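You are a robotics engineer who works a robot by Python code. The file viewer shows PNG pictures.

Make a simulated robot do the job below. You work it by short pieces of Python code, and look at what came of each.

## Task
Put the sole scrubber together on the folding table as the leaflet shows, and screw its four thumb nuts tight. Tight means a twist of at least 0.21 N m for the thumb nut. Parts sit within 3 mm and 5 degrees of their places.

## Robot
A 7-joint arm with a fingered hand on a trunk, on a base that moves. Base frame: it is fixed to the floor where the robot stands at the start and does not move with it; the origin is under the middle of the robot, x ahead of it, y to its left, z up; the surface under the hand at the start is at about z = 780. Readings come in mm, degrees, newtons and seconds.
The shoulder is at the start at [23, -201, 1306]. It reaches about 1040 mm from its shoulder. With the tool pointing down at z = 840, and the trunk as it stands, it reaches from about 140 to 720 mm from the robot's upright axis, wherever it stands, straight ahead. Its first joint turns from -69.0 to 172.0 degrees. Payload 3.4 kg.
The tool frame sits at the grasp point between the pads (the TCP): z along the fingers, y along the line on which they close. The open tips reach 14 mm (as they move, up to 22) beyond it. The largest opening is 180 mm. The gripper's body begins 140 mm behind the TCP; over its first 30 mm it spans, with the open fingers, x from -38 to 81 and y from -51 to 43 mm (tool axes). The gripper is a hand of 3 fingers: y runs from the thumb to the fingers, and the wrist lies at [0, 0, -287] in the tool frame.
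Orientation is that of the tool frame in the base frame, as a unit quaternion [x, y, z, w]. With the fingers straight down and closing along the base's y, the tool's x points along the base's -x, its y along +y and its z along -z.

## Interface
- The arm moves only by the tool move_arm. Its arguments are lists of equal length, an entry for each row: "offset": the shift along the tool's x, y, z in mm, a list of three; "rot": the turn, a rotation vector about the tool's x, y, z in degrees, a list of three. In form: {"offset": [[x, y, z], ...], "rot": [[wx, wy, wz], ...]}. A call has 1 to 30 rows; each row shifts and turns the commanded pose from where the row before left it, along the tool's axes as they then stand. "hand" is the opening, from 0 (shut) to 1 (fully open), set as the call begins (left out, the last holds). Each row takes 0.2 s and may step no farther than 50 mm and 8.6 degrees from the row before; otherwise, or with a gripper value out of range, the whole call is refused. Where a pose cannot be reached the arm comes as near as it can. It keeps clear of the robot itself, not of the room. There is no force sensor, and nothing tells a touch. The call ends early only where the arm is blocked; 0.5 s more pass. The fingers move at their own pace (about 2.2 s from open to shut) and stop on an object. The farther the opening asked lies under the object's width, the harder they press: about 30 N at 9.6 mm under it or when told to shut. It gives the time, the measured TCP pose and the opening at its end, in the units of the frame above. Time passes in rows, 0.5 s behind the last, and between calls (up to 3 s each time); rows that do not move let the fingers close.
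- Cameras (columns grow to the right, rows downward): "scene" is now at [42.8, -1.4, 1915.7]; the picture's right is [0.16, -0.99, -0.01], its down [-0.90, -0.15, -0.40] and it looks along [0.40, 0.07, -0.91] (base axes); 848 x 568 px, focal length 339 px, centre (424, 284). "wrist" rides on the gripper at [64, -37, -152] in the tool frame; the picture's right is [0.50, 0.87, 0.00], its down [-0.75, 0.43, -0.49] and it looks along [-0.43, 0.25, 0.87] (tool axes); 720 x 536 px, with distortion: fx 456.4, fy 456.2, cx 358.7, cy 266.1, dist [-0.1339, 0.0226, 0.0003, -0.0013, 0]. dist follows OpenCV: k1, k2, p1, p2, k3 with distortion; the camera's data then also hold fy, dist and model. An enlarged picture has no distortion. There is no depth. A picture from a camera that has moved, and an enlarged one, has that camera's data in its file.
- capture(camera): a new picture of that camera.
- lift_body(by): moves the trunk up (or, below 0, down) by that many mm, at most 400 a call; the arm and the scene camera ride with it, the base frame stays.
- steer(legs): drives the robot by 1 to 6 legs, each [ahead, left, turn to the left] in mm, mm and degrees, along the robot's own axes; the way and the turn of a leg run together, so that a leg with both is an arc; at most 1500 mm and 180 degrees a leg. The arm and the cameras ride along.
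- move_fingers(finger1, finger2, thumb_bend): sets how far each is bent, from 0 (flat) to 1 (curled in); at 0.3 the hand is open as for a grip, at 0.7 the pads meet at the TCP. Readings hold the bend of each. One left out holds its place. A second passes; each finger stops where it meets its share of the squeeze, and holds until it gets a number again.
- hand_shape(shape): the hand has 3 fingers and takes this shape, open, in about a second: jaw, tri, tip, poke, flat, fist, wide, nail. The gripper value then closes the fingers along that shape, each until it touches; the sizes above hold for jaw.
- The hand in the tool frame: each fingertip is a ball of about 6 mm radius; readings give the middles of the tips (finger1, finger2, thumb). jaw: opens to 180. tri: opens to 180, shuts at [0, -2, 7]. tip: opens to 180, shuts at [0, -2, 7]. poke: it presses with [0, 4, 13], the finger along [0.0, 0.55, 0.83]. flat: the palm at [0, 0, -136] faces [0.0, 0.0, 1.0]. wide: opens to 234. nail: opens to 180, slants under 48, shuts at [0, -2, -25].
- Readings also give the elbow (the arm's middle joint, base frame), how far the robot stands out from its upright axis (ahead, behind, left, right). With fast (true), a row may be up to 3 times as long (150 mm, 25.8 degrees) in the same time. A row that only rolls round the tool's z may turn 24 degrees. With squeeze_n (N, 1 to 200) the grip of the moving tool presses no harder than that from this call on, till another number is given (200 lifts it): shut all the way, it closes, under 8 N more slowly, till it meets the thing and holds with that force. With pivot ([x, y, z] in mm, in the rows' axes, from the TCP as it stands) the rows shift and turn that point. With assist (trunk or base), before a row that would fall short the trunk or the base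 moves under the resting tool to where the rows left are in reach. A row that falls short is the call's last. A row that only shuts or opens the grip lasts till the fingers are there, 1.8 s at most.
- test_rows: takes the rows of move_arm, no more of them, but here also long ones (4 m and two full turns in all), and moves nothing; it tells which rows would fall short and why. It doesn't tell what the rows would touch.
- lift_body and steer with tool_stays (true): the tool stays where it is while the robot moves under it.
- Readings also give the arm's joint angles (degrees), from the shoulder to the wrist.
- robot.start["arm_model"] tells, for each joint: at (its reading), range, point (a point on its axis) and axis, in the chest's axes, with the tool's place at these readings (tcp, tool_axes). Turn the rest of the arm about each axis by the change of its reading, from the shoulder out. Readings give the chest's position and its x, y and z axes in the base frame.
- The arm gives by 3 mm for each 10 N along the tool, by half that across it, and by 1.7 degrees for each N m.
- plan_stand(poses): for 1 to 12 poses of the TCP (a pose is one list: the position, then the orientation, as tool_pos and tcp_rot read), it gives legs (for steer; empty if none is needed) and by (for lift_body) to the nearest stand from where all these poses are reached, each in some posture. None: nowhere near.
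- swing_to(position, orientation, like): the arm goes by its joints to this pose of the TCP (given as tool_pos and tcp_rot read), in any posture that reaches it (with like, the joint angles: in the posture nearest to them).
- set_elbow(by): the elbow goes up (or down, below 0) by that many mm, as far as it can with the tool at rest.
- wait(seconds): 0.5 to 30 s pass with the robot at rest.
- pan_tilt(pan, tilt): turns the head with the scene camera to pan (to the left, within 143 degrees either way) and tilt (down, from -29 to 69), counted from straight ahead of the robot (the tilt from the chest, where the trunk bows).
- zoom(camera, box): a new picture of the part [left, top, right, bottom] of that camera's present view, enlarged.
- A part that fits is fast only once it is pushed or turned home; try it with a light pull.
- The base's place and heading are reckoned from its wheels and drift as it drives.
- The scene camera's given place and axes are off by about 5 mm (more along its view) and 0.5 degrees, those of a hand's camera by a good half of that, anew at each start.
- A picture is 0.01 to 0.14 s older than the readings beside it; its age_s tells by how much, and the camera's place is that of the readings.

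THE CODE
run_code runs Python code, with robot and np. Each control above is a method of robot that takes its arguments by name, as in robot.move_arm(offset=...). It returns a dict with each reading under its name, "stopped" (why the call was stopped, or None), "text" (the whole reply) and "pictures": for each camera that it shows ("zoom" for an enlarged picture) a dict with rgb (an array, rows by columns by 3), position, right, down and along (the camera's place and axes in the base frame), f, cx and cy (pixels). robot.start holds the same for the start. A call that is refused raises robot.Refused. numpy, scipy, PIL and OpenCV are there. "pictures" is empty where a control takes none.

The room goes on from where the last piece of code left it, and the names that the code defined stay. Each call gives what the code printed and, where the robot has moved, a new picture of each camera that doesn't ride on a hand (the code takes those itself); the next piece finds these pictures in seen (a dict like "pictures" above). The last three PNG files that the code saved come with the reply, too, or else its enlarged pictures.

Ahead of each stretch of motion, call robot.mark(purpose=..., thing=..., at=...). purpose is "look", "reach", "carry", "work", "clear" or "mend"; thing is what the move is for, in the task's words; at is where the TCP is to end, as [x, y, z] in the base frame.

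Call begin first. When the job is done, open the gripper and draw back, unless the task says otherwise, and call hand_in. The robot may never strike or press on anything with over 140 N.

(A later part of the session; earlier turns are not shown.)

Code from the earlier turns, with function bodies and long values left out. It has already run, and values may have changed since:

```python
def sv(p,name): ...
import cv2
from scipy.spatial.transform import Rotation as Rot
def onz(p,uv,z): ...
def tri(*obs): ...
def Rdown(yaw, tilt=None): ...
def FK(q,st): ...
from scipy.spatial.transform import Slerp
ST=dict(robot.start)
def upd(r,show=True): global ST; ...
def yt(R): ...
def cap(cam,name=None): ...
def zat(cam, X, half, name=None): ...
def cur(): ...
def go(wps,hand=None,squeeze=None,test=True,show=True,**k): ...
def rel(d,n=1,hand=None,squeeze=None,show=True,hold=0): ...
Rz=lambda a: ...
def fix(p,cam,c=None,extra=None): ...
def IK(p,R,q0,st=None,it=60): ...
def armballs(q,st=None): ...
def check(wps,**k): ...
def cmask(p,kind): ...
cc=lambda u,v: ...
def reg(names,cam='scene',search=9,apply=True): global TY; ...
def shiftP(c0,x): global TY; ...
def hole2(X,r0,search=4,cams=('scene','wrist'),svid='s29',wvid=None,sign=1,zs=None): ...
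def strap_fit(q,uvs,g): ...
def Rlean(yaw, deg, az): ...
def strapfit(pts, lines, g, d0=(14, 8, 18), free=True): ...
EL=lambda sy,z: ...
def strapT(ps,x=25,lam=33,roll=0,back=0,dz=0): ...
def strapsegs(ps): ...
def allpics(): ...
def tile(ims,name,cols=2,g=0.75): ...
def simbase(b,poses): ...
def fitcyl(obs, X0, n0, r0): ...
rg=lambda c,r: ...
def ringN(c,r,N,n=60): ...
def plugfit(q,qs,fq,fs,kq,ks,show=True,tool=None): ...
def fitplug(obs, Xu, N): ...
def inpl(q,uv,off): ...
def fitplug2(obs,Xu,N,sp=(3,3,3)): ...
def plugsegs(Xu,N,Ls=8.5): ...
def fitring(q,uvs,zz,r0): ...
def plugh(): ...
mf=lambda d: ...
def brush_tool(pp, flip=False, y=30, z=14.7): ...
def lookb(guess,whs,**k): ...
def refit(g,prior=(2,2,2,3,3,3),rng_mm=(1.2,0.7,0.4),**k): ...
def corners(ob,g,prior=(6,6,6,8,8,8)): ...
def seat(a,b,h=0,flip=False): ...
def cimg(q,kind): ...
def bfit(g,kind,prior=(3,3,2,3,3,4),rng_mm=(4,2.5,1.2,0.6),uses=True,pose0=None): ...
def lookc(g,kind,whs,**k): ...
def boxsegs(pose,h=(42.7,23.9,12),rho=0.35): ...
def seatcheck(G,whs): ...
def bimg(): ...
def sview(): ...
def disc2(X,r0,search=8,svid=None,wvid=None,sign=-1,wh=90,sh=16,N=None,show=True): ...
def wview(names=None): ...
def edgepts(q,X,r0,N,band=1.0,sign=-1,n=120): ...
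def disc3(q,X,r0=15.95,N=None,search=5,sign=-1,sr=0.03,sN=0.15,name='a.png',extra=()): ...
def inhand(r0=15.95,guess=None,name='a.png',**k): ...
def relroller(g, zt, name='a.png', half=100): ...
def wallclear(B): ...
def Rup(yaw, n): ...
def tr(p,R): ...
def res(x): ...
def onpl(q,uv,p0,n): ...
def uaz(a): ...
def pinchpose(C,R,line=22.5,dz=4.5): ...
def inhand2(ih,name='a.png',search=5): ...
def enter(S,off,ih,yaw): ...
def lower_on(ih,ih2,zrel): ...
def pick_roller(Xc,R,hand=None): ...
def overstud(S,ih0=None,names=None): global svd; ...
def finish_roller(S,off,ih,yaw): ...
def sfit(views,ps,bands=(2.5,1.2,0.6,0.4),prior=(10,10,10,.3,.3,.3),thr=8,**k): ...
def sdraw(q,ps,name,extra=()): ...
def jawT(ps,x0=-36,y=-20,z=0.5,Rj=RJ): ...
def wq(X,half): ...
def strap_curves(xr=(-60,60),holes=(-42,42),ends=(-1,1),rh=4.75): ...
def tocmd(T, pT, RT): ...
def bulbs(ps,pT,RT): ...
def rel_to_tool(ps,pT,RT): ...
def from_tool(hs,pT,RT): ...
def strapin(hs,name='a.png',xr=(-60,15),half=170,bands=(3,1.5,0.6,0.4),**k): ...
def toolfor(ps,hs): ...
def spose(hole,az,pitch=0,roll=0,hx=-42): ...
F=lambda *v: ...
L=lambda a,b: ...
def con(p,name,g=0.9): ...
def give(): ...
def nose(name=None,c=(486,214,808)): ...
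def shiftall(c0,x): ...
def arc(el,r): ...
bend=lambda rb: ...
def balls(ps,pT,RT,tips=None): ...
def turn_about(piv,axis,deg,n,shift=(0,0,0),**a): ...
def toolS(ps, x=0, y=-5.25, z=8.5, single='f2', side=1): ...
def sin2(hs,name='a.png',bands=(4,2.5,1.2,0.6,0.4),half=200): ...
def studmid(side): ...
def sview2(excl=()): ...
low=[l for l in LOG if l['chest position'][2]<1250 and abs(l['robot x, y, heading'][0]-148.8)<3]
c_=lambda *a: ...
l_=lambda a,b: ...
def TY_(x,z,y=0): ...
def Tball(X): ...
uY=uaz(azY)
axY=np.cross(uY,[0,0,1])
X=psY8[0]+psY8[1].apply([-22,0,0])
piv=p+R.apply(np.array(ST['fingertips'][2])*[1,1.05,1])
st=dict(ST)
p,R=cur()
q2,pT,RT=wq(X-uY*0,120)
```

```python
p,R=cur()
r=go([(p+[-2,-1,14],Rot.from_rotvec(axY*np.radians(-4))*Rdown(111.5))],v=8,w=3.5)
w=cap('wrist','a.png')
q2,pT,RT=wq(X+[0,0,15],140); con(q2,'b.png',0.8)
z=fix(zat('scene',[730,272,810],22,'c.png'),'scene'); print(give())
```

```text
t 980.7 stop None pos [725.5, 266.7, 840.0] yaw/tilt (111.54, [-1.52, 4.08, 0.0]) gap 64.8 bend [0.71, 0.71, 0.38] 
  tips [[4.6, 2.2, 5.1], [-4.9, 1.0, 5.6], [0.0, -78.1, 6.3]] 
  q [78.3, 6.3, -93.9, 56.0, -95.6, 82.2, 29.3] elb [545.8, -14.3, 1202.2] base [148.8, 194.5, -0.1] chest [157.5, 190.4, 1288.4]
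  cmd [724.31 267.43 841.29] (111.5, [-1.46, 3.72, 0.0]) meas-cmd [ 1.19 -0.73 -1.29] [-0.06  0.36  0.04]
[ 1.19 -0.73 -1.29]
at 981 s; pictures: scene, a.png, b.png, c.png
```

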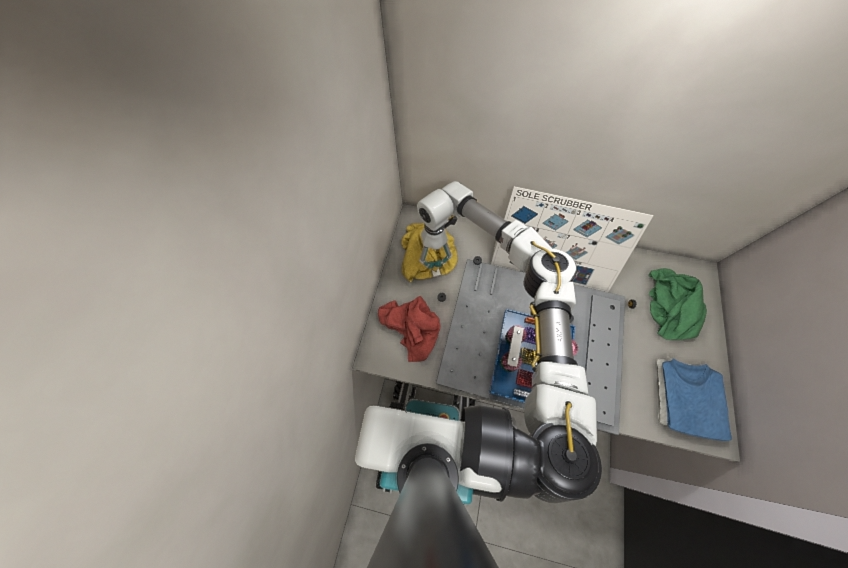

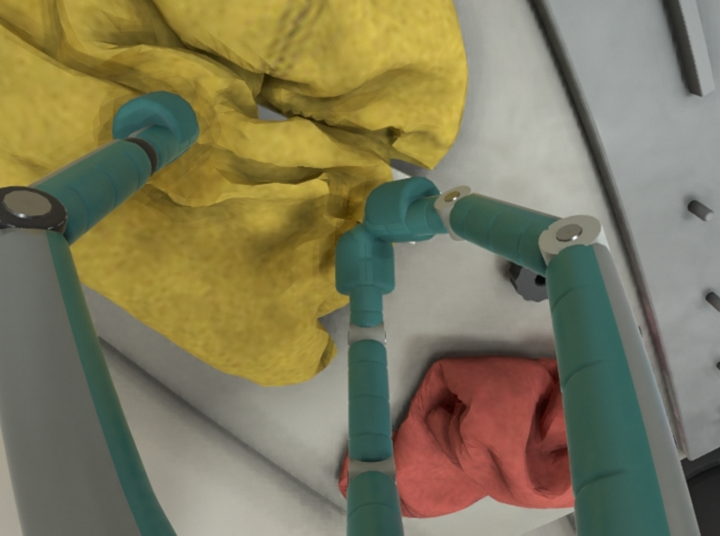

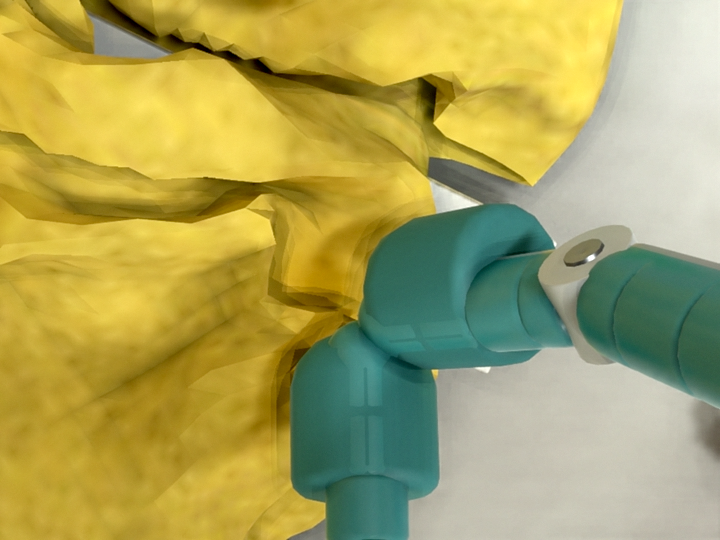

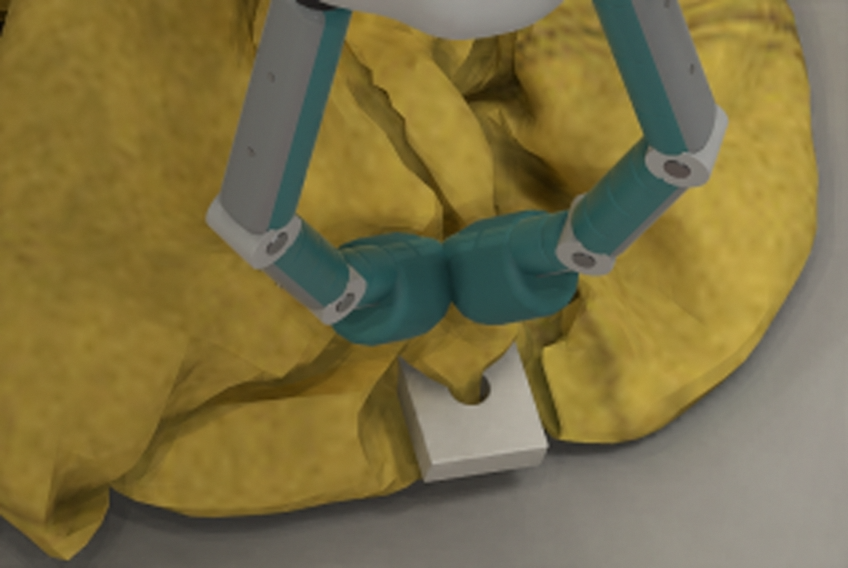

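```python
zs=fix(zat('scene',[780,290,800],48,'a.png'),'scene')
m=cmask(zs,'yellow'); cs,_=cv2.findContours(m.astype(np.uint8),cv2.RETR_EXTERNAL,cv2.CHAIN_APPROX_NONE); c=max(cs,key=len)[::25,0]
OUT=np.array([onz(zs,uv,795) for uv in c]); cc,rr=cv2.minEnclosingCircle(OUT[:,:2].astype(np.float32)); print(cc,rr)
def simpath(poses,st=None,q=None):
    st=st or ST; q=np.array(q if q is not None else ST['joint angles']); p0,R0,_=FK(q,st)
    for p_,R_ in poses:
        for t in np.linspace(0.2,1,5): q,e=IK(p0+(np.array(p_)-p0)*t,Slerp([0,1],Rot.concatenate([R0,R_]))(t),q,st)
        p0,R0=np.array(p_),R_; print(np.round(p_),yt(R_),q.round(0),round(e,1),wallclear(armballs(q,st)))
Cc=np.array([778,292,0.]); Pn=np.array([734,272,825.])
for rotd in (-112,-135,160):
    poses=[(Cc+Rz(a).apply(Pn-Cc),Rdown(111.5+a)) for a in np.linspace(0,rotd,4)]
    pe=poses[-1][0]; ul=uaz(21.5+rotd); pv=pe+ul*50+[0,0,-20]
    for d in (25,48):
        D=Rot.from_rotvec(np.cross(ul,[0,0,1])*np.radians(-d)); poses.append((pv+D.apply(pe+[0,0,-12]-pv),D*Rdown(111.5+rotd)))
    print(rotd); simpath(poses)
```

```text
(784.8251953125, 316.2203369140625) 130.6688232421875
-112
[734. 272. 825.] (111.5, [0.0, 0.0, 0.0]) [ 77.   8. -94.  59. -98.  77.  31.] 0.1 {'right': (639, 'elbow'), 'left': (125, 'wrist'), 'far': (141, 'wrist'), 'table': (162, 'hand')}
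[731. 303. 825.] (74.17, [0.0, 0.0, 0.0]) [  76.    4.  -93.   55. -100.   78.   69.] 0.1 {'right': (650, 'upper'), 'left': (94, 'wrist'), 'far': (145, 'wrist'), 'table': (162, 'hand')}
[747. 329. 825.] (36.83, [0.0, 0.0, 0.0]) [  76.   -2.  -91.   46. -100.   79.  102.] 0.2 {'right': (661, 'upper'), 'left': (67, 'wrist'), 'far': (134, 'wrist'), 'table': (162, 'hand')}
[776. 340. 825.] (-0.5, [0.0, 0.0, 0.0]) [  76.   -8.  -89.   32. -100.   78.  132.] 0.0 {'right': (674, 'upper'), 'left': (54, 'wrist'), 'far': (111, 'wrist'), 'table': (162, 'hand')}
[776. 332. 833.] (-0.5, [25.0, -0.22, 0.0]) [ 67.  11. -79.  52. -91.  65. 125.] 0.0 {'right': (615, 'elbow'), 'left': (138, 'hand'), 'far': (110, 'wrist'), 'table': (154, 'cam')}
[776. 318. 848.] (-0.5, [48.0, -0.42, 0.0]) [ 55.  19. -66.  56. -76.  58. 104.] 0.0 {'right': (554, 'elbow'), 'left': (205, 'hand'), 'far': (127, 'wrist'), 'table': (117, 'cam')}
-135
[734. 272. 825.] (111.5, [0.0, 0.0, 0.0]) [ 77.   8. -94.  59. -98.  77.  31.] 0.1 {'right': (639, 'elbow'), 'left': (125, 'wrist'), 'far': (141, 'wrist'), 'table': (162, 'hand')}
[733. 309. 825.] (66.5, [0.0, 0.0, 0.0]) [  76.    3.  -93.   54. -100.   78.   76.] 0.0 {'right': (652, 'upper'), 'left': (88, 'wrist'), 'far': (144, 'wrist'), 'table': (162, 'hand')}
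[758. 336. 825.] (21.5, [0.0, 0.0, 0.0]) [  76.   -4.  -91.   41. -100.   79.  115.] 0.0 {'right': (666, 'upper'), 'left': (59, 'wrist'), 'far': (125, 'wrist'), 'table': (162, 'hand')}
[795. 337. 825.] (-23.5, [0.0, 0.0, 0.0]) [  76.  -12.  -88.   23. -100.   78.  149.] 0.0 {'right': (681, 'upper'), 'left': (56, 'wrist'), 'far': (97, 'wrist'), 'table': (162, 'hand')}
[792. 330. 833.] (-23.5, [22.93, -9.97, 0.0]) [  69.   14.  -83.   61. -100.   57.  157.] 0.0 {'right': (597, 'elbow'), 'left': (135, 'hand'), 'far': (134, 'wrist'), 'table': (154, 'cam')}
[786. 317. 848.] (-23.5, [44.02, -19.14, 0.0]) [ 56.  27. -74.  73. -92.  37. 143.] 0.1 {'right': (506, 'elbow'), 'left': (198, 'hand'), 'far': (179, 'wrist'), 'table': (117, 'cam')}
160
[734. 272. 825.] (111.5, [0.0, 0.0, 0.0]) [ 77.   8. -94.  59. -98.  77.  31.] 0.1 {'right': (639, 'elbow'), 'left': (125, 'wrist'), 'far': (141, 'wrist'), 'table': (162, 'hand')}
[768. 245. 825.] (164.83, [0.0, 0.0, 0.0]) [ 78.   8. -95.  52. -96.  76. -29.] 0.1 {'right': (636, 'elbow'), 'left': (149, 'cam'), 'far': (107, 'cam'), 'table': (162, 'hand')}
[810. 256. 825.] (-141.83, [0.0, 0.0, 0.0]) [ 78.   1. -94.  36. -94.  76. -92.] 0.3 {'right': (656, 'upper'), 'left': (83, 'cam'), 'far': (77, 'wrist'), 'table': (162, 'hand')}
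[826. 296. 825.] (-88.5, [0.0, 0.0, 0.0]) [  77.  -12.  -93.   15.  -93.   76. -154.] 0.1 {'right': (681, 'upper'), 'left': (53, 'cam'), 'far': (71, 'wrist'), 'table': (162, 'hand')}
[818. 296. 833.] (-88.5, [0.65, -24.99, 0.0]) [  83.    6. -105.   65. -115.   61. -111.] 0.0 {'right': (646, 'upper'), 'left': (60, 'cam'), 'far': (176, 'wrist'), 'table': (154, 'cam')}
[804. 295. 848.] (-88.5, [1.26, -47.98, 0.0]) [  85.    5. -114.   86. -147.   67.  -76.] 0.0 {'right': (647, 'upper'), 'left': (65, 'cam'), 'far': (256, 'hand'), 'table': (117, 'cam')}
at 981 s; pictures: a.png
```

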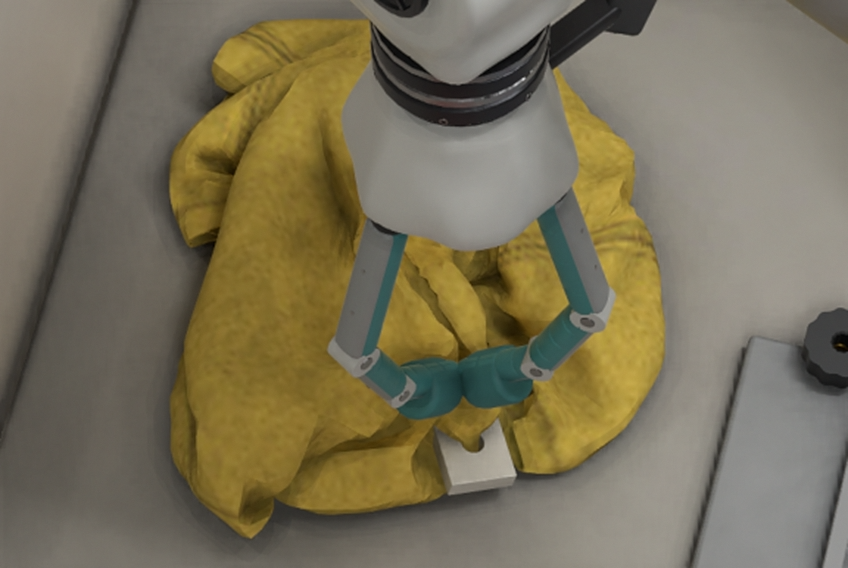

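```python
r=upd(robot.move_fingers(finger1=0.55,finger2=0.55,thumb_bend=0.53))
w=cap('wrist','c.png')
q2,pT,RT=wq(X-uY*18,90); z=fix(zat('scene',[708,262,800],14),'scene')
sv(q2,'a.png'); sv(z,'b.png')
```

```text
t 982.0 stop None pos [725.4, 266.7, 840.1] yaw/tilt (111.54, [-1.52, 4.08, 0.0]) gap 57.6 bend [0.55, 0.55, 0.53] 
  tips [[33.8, 19.5, 6.6], [-33.5, 19.8, 7.3], [0.3, -45.2, 6.9]] 
  q [78.3, 6.3, -93.9, 56.0, -95.6, 82.3, 29.3] elb [545.8, -14.3, 1202.2] base [148.8, 194.5, -0.1] chest [157.5, 190.4, 1288.4]
at 982 s; pictures: scene, c.png, a.png, b.png
```

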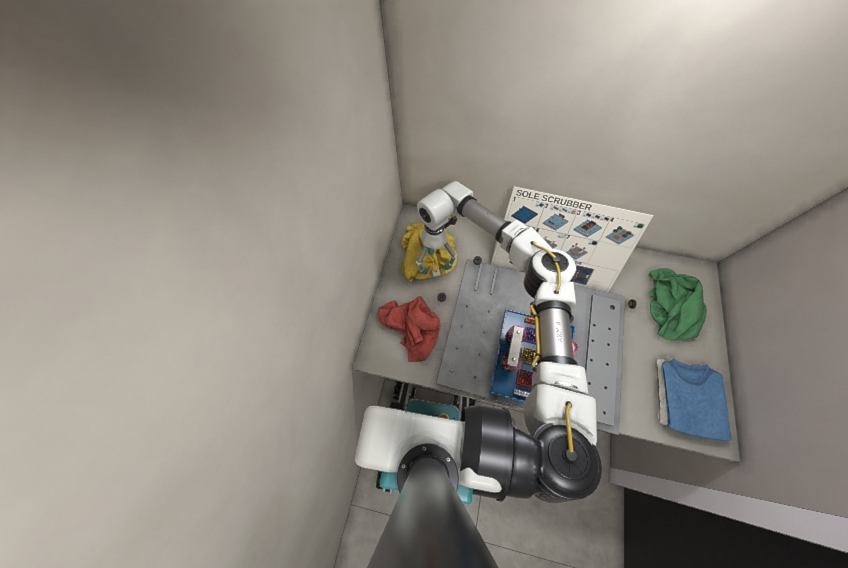

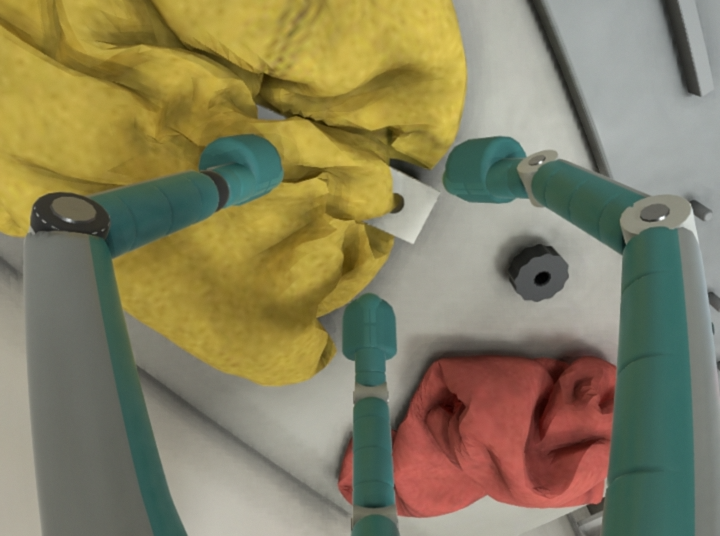

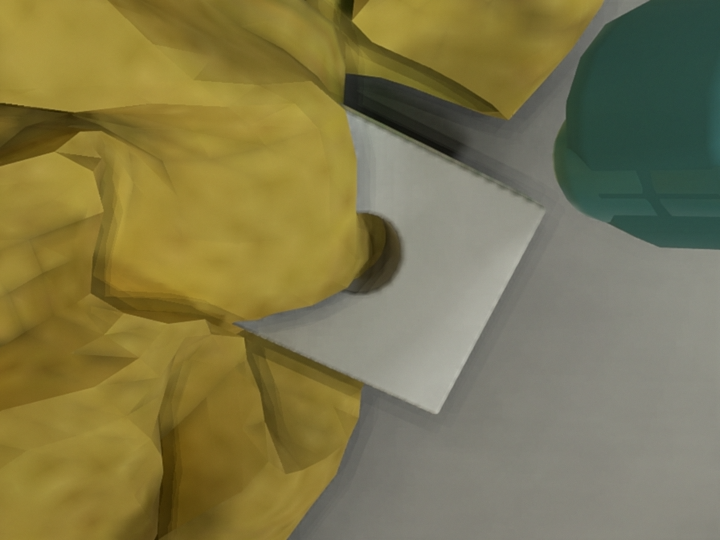

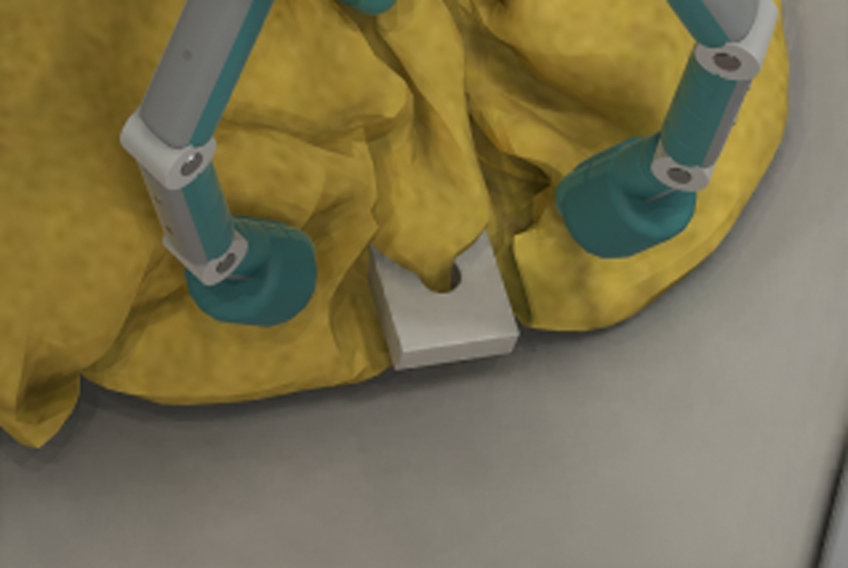

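```python
A,ra=tri((q2,(438,415)),(z,(394,353))); B,rb=tri((q2,(545,209)),(z,(519,334))); print(A,ra,B,rb,np.linalg.norm(A-B))
e2=(A-B)/np.linalg.norm(A-B); e1=np.cross(e2,[0,0,1]); e1/=np.linalg.norm(e1)
g=((A+B)/2+60*e1,Rot.from_matrix(np.stack([e1,e2,np.cross(e1,e2)],1)))
psY9=sfit([(q2,0.1),(z,0.3)],g,xr=(-60,-41),holes=(-42,),ends=(-1,),bands=(1.5,0.8,0.5),prior=(4,4,4,.1,.1,.1))
azY=psY9[1].as_euler('ZYX',degrees=True)[0]; uY=uaz(azY); axY=np.cross(uY,[0,0,1])
X=psY9[0]+psY9[1].apply([-14,0,0]); print(X)
T=tocmd((np.array([X[0],X[1],X[2]+14.5]),Rdown(azY+90)),pT,RT); print(T[0],yt(T[1]))
r=go([T],v=12,w=3,squeeze=18)
w=cap('wrist','a.png')
r=upd(robot.move_fingers(finger1=0.72,finger2=0.72,thumb_bend=0.72))
w=cap('wrist','b.png')
z=fix(zat('scene',[722,268,800],18,'c.png'),'scene')
```

```text
[688.71 265.05 803.05] [0.59, 0.59] [700.3  239.41 798.  ] [0.4, 0.4] 28.588002897188456
strap [749.52 275.94 802.61] yaw/pitch/roll [23.7 -2.  11.6] n [44, 35] med 0.4
[736.71 270.33 802.11]
[736.89 269.71 816.78] (113.6, [-0.05, -0.43, -0.0])
t 983.5 stop None pos [737.2, 270.0, 816.5] yaw/tilt (113.83, [0.07, -0.32, 0.0]) gap 57.3 bend [0.55, 0.55, 0.53] 
  tips [[33.8, 19.5, 6.6], [-33.5, 19.8, 7.3], [0.3, -45.2, 6.9]] 
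  q [76.8, 7.1, -94.9, 57.4, -98.9, 76.7, 28.6] elb [548.7, -21.6, 1191.5] base [148.8, 194.5, -0.1] chest [157.2, 190.2, 1288.4]
  cmd [736.89 269.71 816.78] (113.6, [-0.05, -0.43, -0.0]) meas-cmd [ 0.31  0.29 -0.28] [0.12 0.11 0.23]
t 984.8 stop None pos [737.0, 270.2, 816.0] yaw/tilt (113.83, [-0.03, -0.25, -0.0]) gap 0.0 bend [0.7, 0.69, 0.69] 
  tips [[5.6, 2.4, 6.2], [-6.4, 5.5, 6.1], [0.2, -10.6, 8.2]] 
  q [76.8, 7.1, -94.9, 57.3, -98.9, 76.7, 28.5] elb [544.8, -18.3, 1193.6] base [148.8, 194.5, -0.1] chest [157.3, 190.4, 1288.4]
at 985 s; pictures: scene, a.png, b.png, c.png
```

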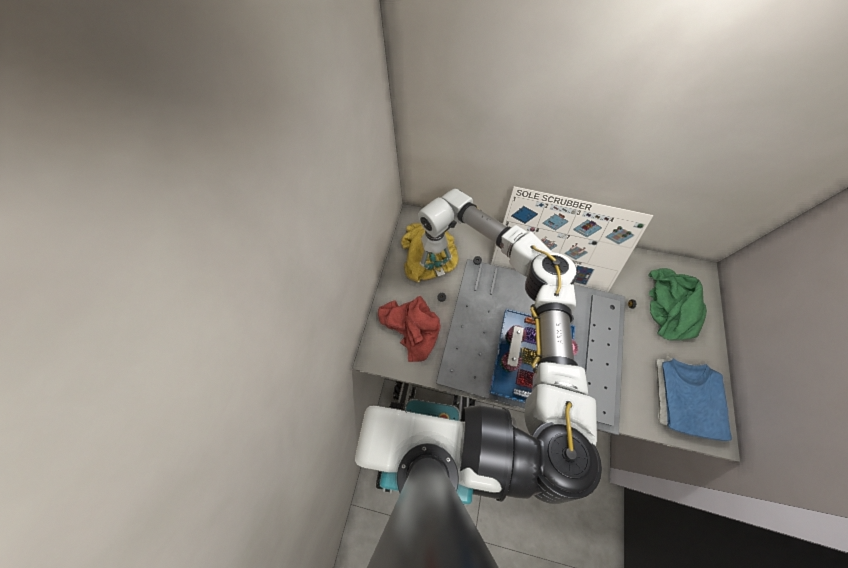

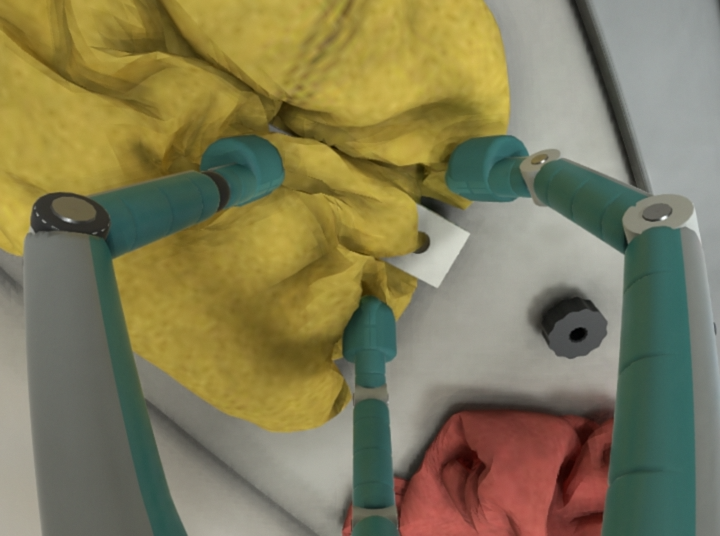

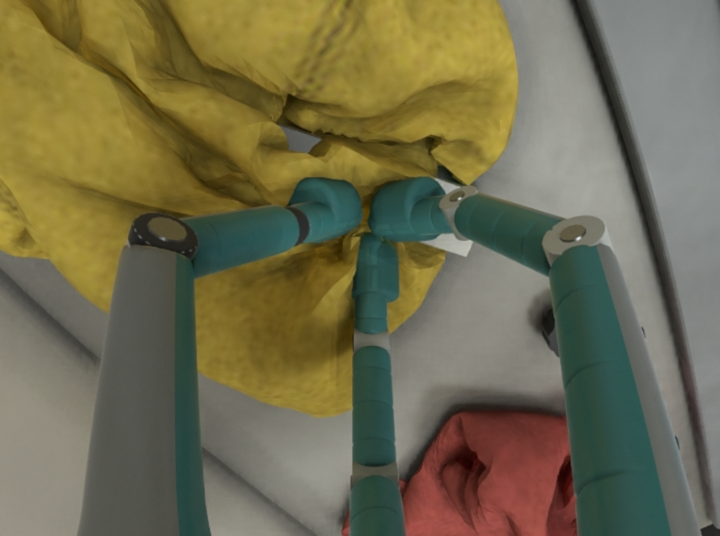

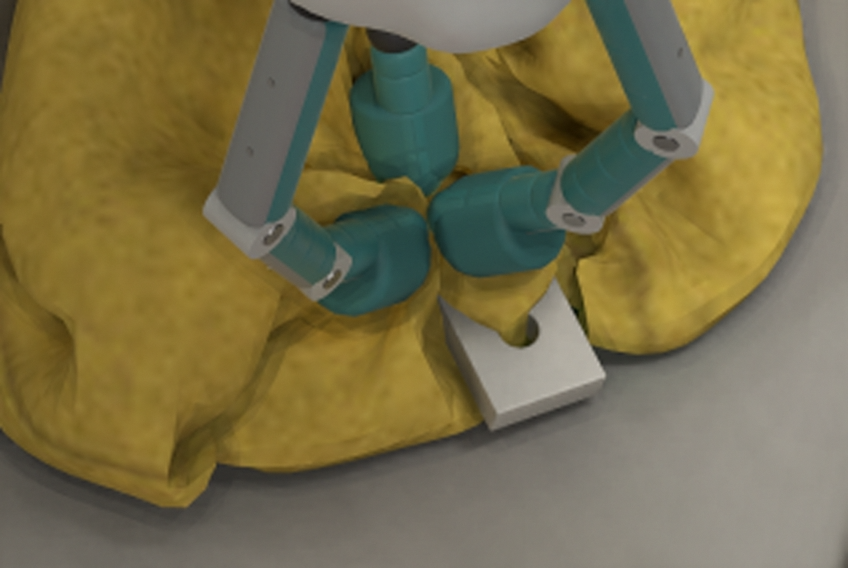

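```python
Cc=np.array([780,303,0.]); p0,R0=cur()
def spin(a,dz): return (Cc+Rz(a).apply(p0-Cc)+[0,0,dz],Rz(a)*R0)
robot.mark(purpose='mend',thing='yellow shirt caught on white strap',at=spin(-105,6)[0].tolist())
r=go([spin(-3,8),spin(-15,10),spin(-30,10)],v=14,w=6,blend=5,vend=0.7)
w=cap('wrist','a.png')
z=fix(zat('scene',[780,300,800],48,'c.png'),'scene')
```

```text
t 986.9 stop None pos [724.5, 296.3, 826.0] yaw/tilt (83.51, [0.07, -0.25, 0.0]) gap 0.0 bend [0.7, 0.69, 0.69] 
  tips [[6.1, 4.4, 5.8], [-6.4, 5.5, 6.1], [0.3, -8.8, 8.4]] 
  q [76.9, 4.7, -93.8, 57.5, -99.8, 78.3, 61.2] elb [546.6, -5.1, 1197.0] base [148.8, 194.5, -0.1] chest [157.5, 190.5, 1288.4]
  cmd [726.02 295.72 826.78] (83.6, [-0.26, -0.35, -0.0]) meas-cmd [-1.52  0.58 -0.78] [ 0.33  0.1  -0.08]
at 987 s; pictures: scene, a.png, c.png
```

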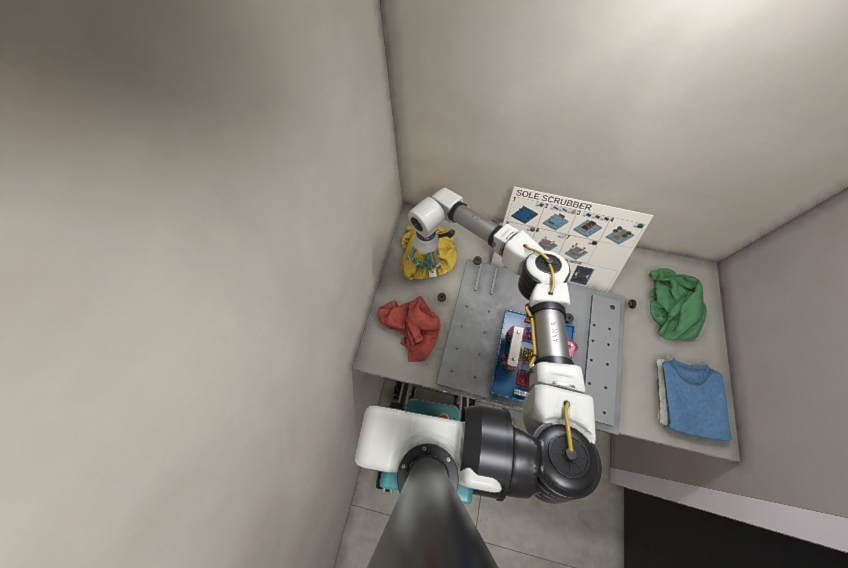

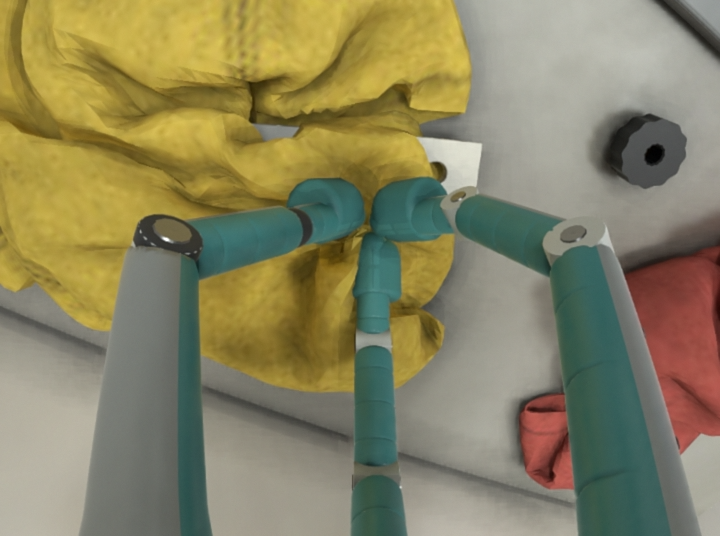

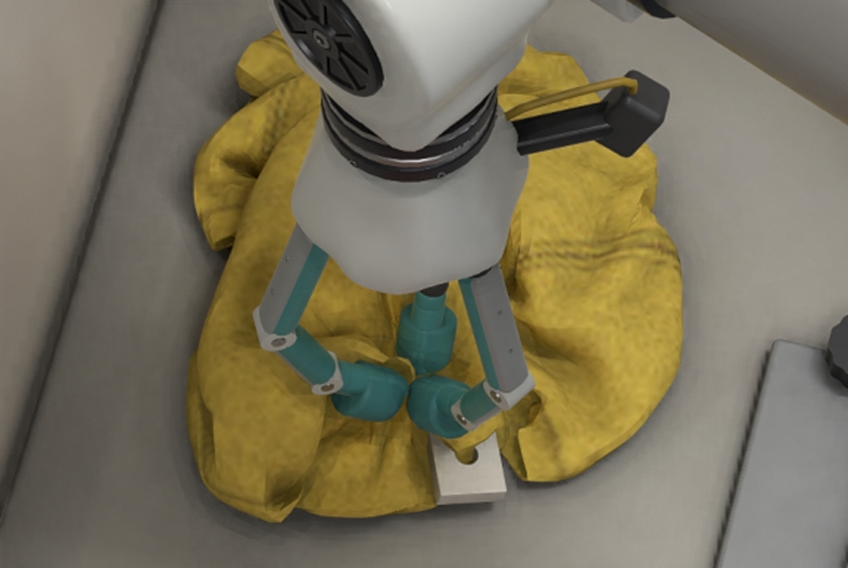

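```python
q2,pT,RT=wq([712,272,803],100); z=fix(zat('scene',[712,275,800],14),'scene')
sv(q2,'a.png'); sv(z,'b.png'); print(pT)
```

```text
[724.22 296.29 825.83]
at 987 s; pictures: a.png, b.png
```

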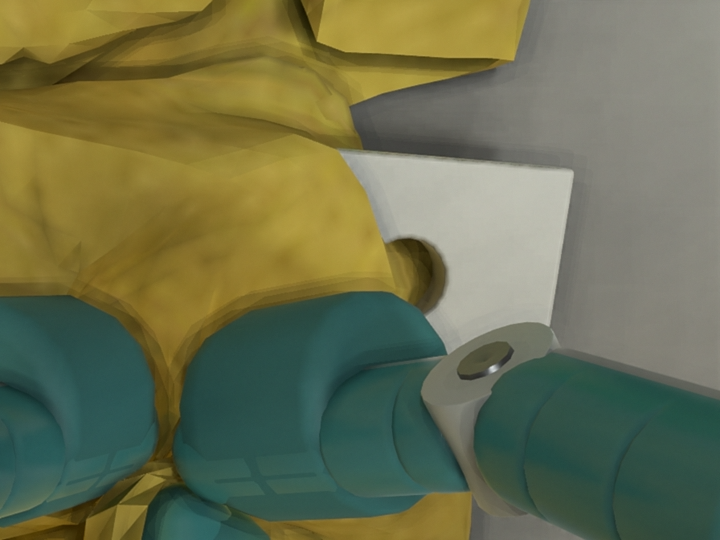

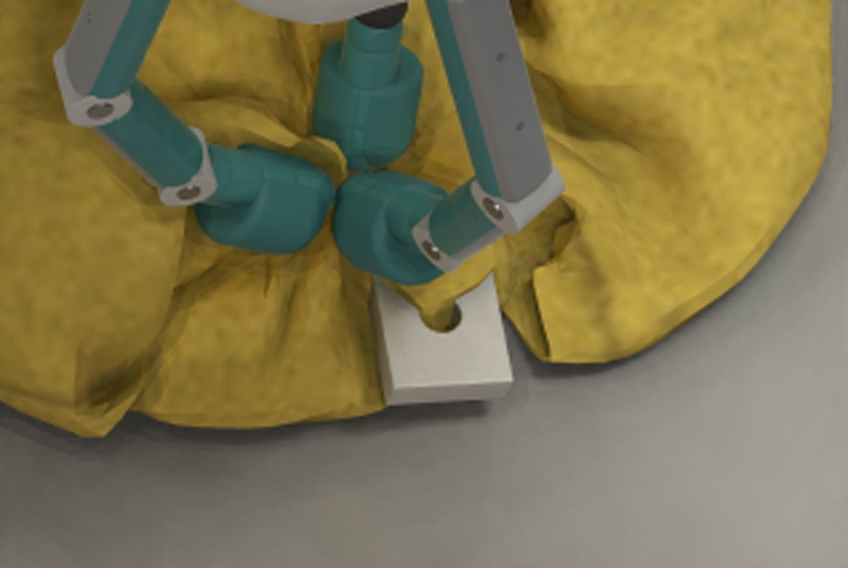

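```python
def fitend(q2,z,Aw,As,Bw,Bs,name=None):
    A,ra=tri((q2,Aw),(z,As)); B,rb=tri((q2,Bw),(z,Bs)); print(A,ra,B,rb,np.linalg.norm(A-B))
    e2=(A-B)/np.linalg.norm(A-B); e1=np.cross(e2,[0,0,1]); e1/=np.linalg.norm(e1)
    g=((A+B)/2+60*e1,Rot.from_matrix(np.stack([e1,e2,np.cross(e1,e2)],1)))
    ps=sfit([(q2,0.1),(z,0.3)],g,xr=(-60,-38),holes=(-42,),ends=(-1,),bands=(1.5,0.8,0.5),prior=(4,4,4,.1,.1,.1))
    if name: q3,_,_=wq(ps[0],170); sdraw(q3,ps,name)
    return ps
psY10=fitend(q2,z,(548,380),(391,388),(574,169),(513,380),'a.png'); balls(psY10,pT,RT)
for x in (-60,-42,0,42,60): print(x,psY10[0]+psY10[1].apply([x,0,0]))
```

```text
[684.34 276.22 801.33] [1.86, 1.86] [692.97 251.69 797.48] [0.03, 0.03] 26.292655107116964
strap [745.47 283.33 801.48] yaw/pitch/roll [18.1 -1.4 12.9] n [35, 51] med 0.48
f1 strap frame [-22.2  19.1  15.2] z 820.0
f2 strap frame [-18.   30.5  12.2] z 819.7
th strap frame [-7.9 18.2 12.4] z 817.5
-60 [688.45 264.69 799.99]
-42 [705.56 270.28 800.43]
0 [745.47 283.33 801.48]
42 [785.37 296.38 802.52]
60 [802.48 301.97 802.97]
at 987 s; pictures: a.png
```

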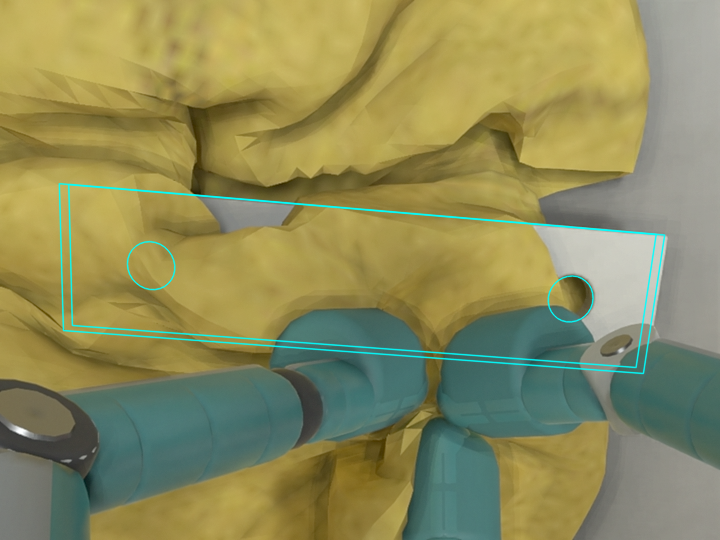

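```python
p,R=cur()
wps=[(np.array([735,330,840.]),Rdown(100,[4,0,0])),(np.array([762,362,838.]),Rdown(120,[10,0,0]))]
check(wps,v=16,w=6)
robot.mark(purpose='mend',thing='yellow shirt caught on white strap',at=[762,362,838])
r=go(wps,v=16,w=6,blend=15)
w=cap('wrist','a.png')
z=fix(zat('scene',[780,310,800],48,'c.png'),'scene')
```

```text
rows 9 q end [ 75.  -1. -89.  44. -95.  72.  15.] err 0.1 clear {'right': (649, 'upper'), 'left': (64, 'hand'), 'far': (122, 'wrist'), 'table': (166, 'hand')} | every row is in reach
t 989.5 stop None pos [761.5, 363.6, 836.4] yaw/tilt (119.71, [10.34, -0.03, 0.0]) gap 0.0 bend [0.7, 0.69, 0.69] 
  tips [[5.4, 4.1, 6.5], [-6.4, 5.5, 6.1], [0.3, -8.8, 8.4]] 
  q [75.1, -1.2, -89.1, 44.1, -94.8, 72.1, 15.0] elb [542.7, 33.4, 1185.3] base [148.8, 194.5, -0.1] chest [157.6, 190.8, 1288.4]
  cmd [762. 362. 838.] (120.0, [10.0, -0.0, 0.0]) meas-cmd [-0.5  1.6 -1.6] [ 0.34  0.02 -0.29]
at 990 s; pictures: scene, a.png, c.png
```

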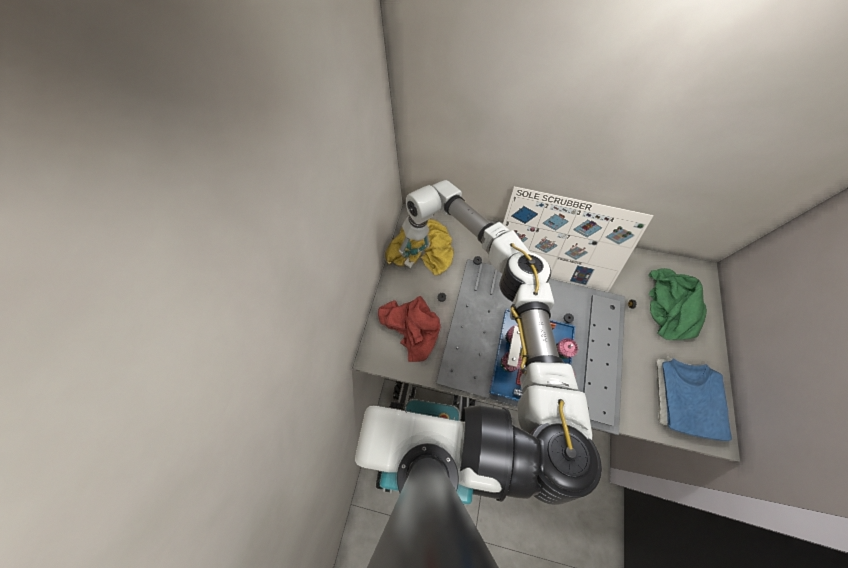

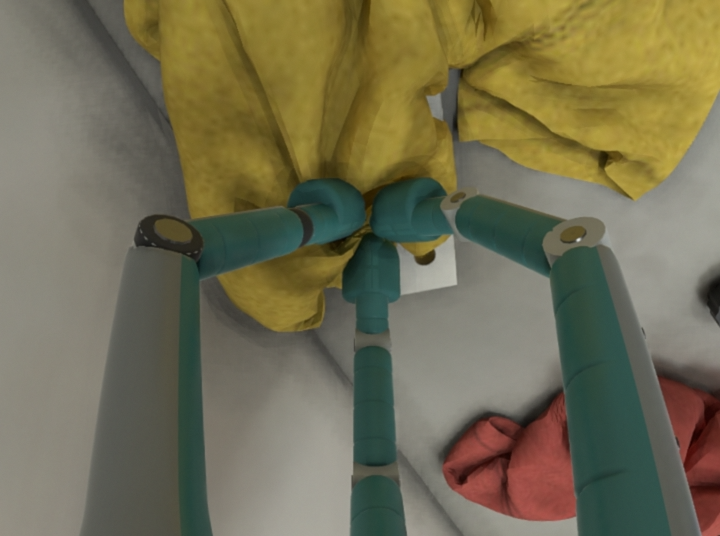

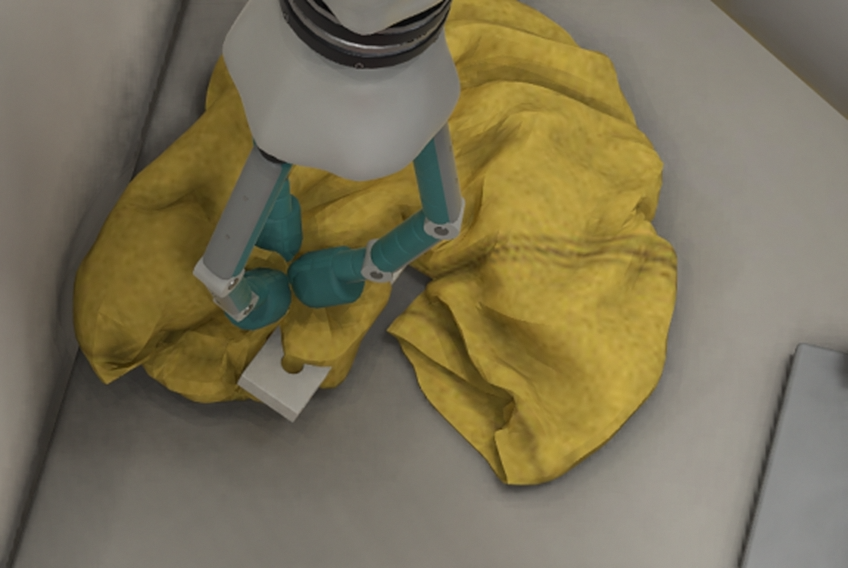

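```python
q2,pT,RT=wq([742,345,812],110); z=fix(zat('scene',[735,350,810],14),'scene')
sv(q2,'a.png'); sv(z,'b.png'); print(pT)
```

```text
[760.81 364.22 837.04]
at 990 s; pictures: a.png, b.png
```

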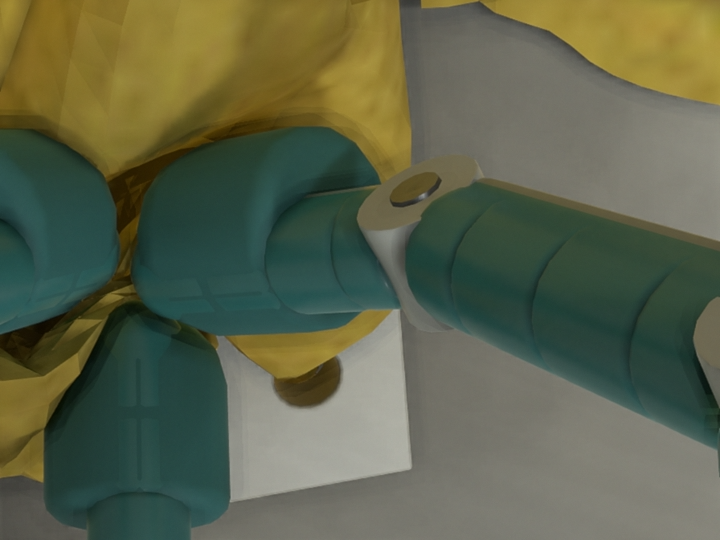

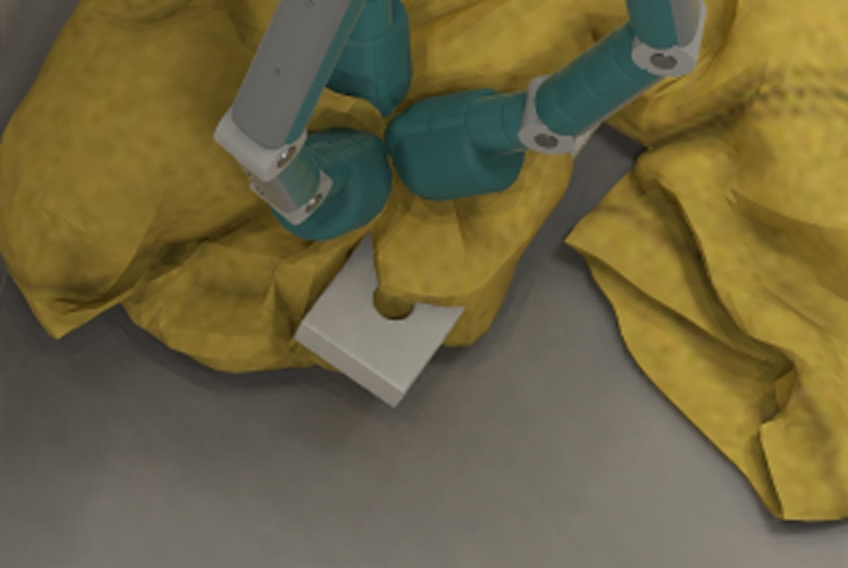

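```python
g=spose([733,352,815],-30,5,10)
pts=[(z,c_(-60,14,0),(302,322),2),(z,c_(-60,-14,0),(404,393),2),(z,c_(-60,-14,-8),(394,407),2),(z,c_(-60,14,-8),(294,337),2),(q2,c_(-60,-14,0),(411,469),1.5),(z,c_(-42,0,0),(394,301),2),(q2,c_(-42,0,0),(307,380),3)]
lines=[(q2,l_((-60,-14,0),(60,-14,0)),(400,312),1.5),(q2,l_((-60,14,0),(-60,-14,0)),(232,501),1.5),(z,l_((-60,14,0),(60,14,0)),(366,238),2),(z,l_((-60,-14,0),(60,-14,0)),(464,309),2)]
psY11=strapfit(pts,lines,g,free=False); print(psY11[0],psY11[1].as_euler('ZYX',degrees=True))
q3,_,_=wq(psY11[0],190); sdraw(q3,psY11,'a.png'); sdraw(z,psY11,'b.png'); balls(psY11,pT,RT)
for x in (-60,-42,0,42,60): print(x,psY11[0]+psY11[1].apply([x,0,0]))
```

```text
res [-1.8 -0.6 -1.2 -0.8 -0.8  0.2 -2.   0.1  6.3 -0.6 -1.7  0.1  2.  -3.  -4.8 -0.   2.2  1.   0.   0.   0. ] d [14.  8. 18.]
[768.24 342.82 802.47] [-19.7   10.7   14.21]
f1 strap frame [-18.   17.7  20.3] z 829.4
f2 strap frame [-28.  24.  19.] z 831.6
th strap frame [-13.6  30.8  17.9] z 829.5
-60 [712.73 362.69 813.61]
-42 [729.38 356.73 810.27]
0 [768.24 342.82 802.47]
42 [807.09 328.9  794.68]
60 [823.74 322.94 791.34]
at 990 s; pictures: a.png, b.png
```

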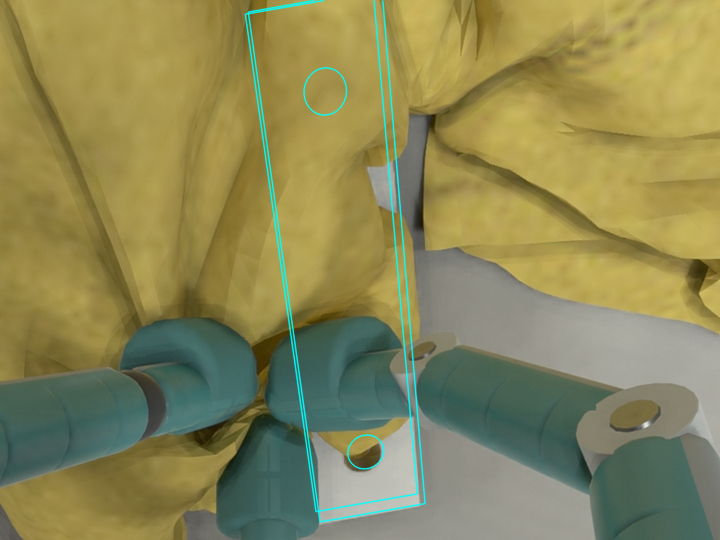

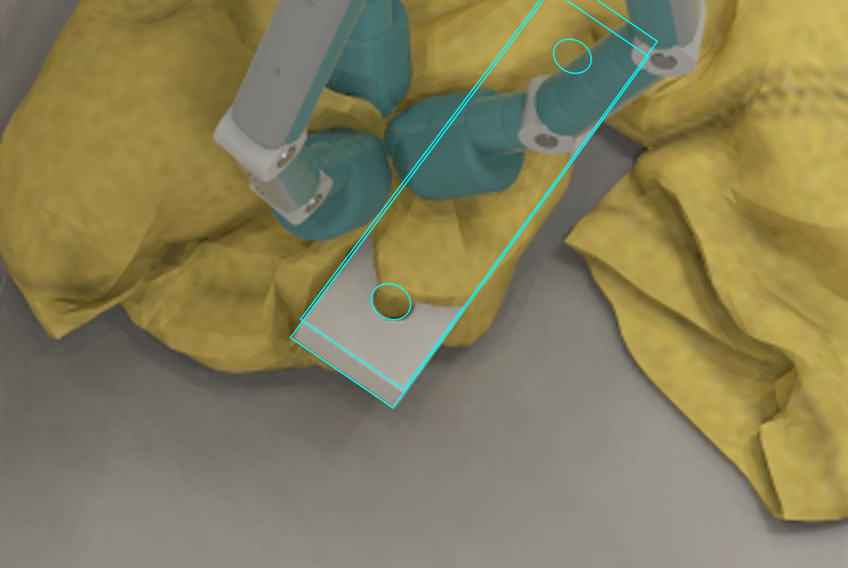

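```python
p,R=cur(); G=p+R.apply([0,0,7])
def Rl(yaw,deg,az): return Rot.from_rotvec(np.cross(uaz(az),[0,0,1])*np.radians(-deg))*Rdown(yaw)
R2=Rl(145,46,-76); T=(G+[-2,-3,2]-R2.apply([0,0,7]),R2); print(T[0],yt(R2), 'f1 dir',R2.apply([.866,.5,0]),'axis',R2.apply([0,0,1]))
check([T],w=6)
q,e=IK(T[0],T[1],ST['joint angles'],it=200); print([(n,c.round(0)) for c,r_,n in armballs(q)[::2]])
# leaflet corners
s=fix(cap('scene'),'scene'); print([onz(s,uv,zz).round(0) for uv,zz in (((490,270),777),((513,186),1000),((513,186),1050))])
```

```text
[761.22 355.33 837.97] (145.0, [44.63, 11.13, 0.0]) f1 dir [ 0.35 -0.62 -0.71] axis [-0.17  0.7  -0.69]
rows 10 q end [ 60.   8. -70.  39. -72.  68. -42.] err 0.2 clear {'right': (624, 'elbow'), 'left': (69, 'hand'), 'far': (85, 'cam'), 'table': (122, 'cam')} | every row is in reach
[('upper', array([ 275.,  -20., 1231.])), ('upper', array([ 393.,  -25., 1165.])), ('upper', array([ 512.,  -30., 1100.])), ('elbow', array([ 512.,  -30., 1100.])), ('elbow', array([ 512.,  -30., 1100.])), ('fore', array([ 618.,   -3., 1054.])), ('fore', array([ 719.,   53., 1022.])), ('fore', array([820., 110., 990.])), ('wrist', array([ 818.,  121., 1002.])), ('wrist', array([ 813.,  144., 1026.])), ('hand', array([ 811.,  155., 1037.])), ('hand', array([800., 197., 995.])), ('hand', array([790., 240., 953.]))]
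[array([759.,  64., 777.]), array([ 965.,   45., 1000.]), array([ 923.,   54., 1050.])]
at 990 s; pictures: scene
```

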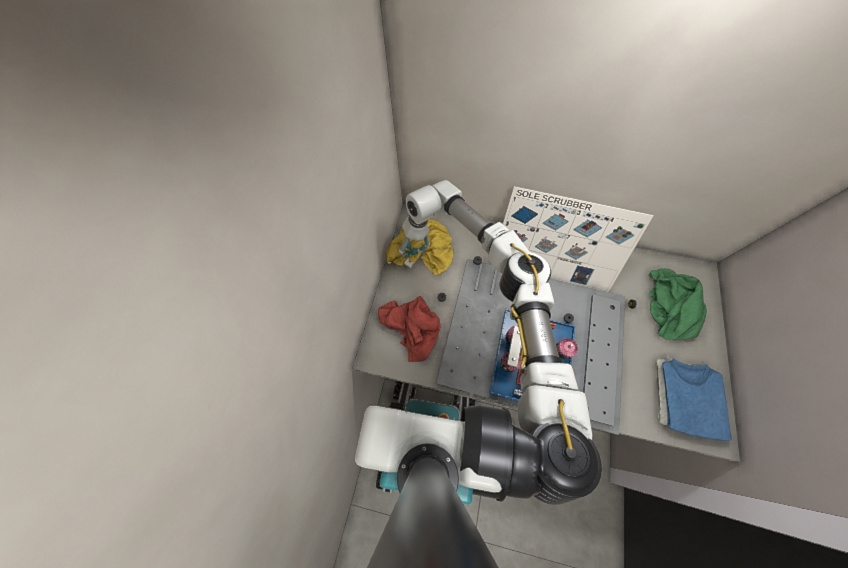

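```python
r=go([T],w=6)
w=cap('wrist','a.png')
q2,pT,RT=wq([750,348,808],130); z=fix(zat('scene',[745,348,808],16),'scene')
sv(q2,'b.png'); sv(z,'c.png'); print(pT)
```

```text
t 992.2 stop None pos [762.1, 356.1, 837.5] yaw/tilt (144.94, [44.74, 11.44, 0.0]) gap 0.0 bend [0.7, 0.69, 0.7] 
  tips [[5.4, 4.1, 6.5], [-6.4, 5.5, 6.1], [0.3, -8.8, 8.4]] 
  q [60.0, 8.0, -70.1, 38.2, -72.3, 68.7, -41.8] elb [509.2, -29.5, 1098.6] base [148.8, 194.5, -0.1] chest [156.6, 189.6, 1288.6]
  cmd [761.22 355.33 837.97] (145.0, [44.63, 11.13, 0.0]) meas-cmd [ 0.88  0.77 -0.47] [0.1  0.32 0.06]
[759.23 355.09 837.2 ]
at 992 s; pictures: scene, a.png, b.png, c.png
```

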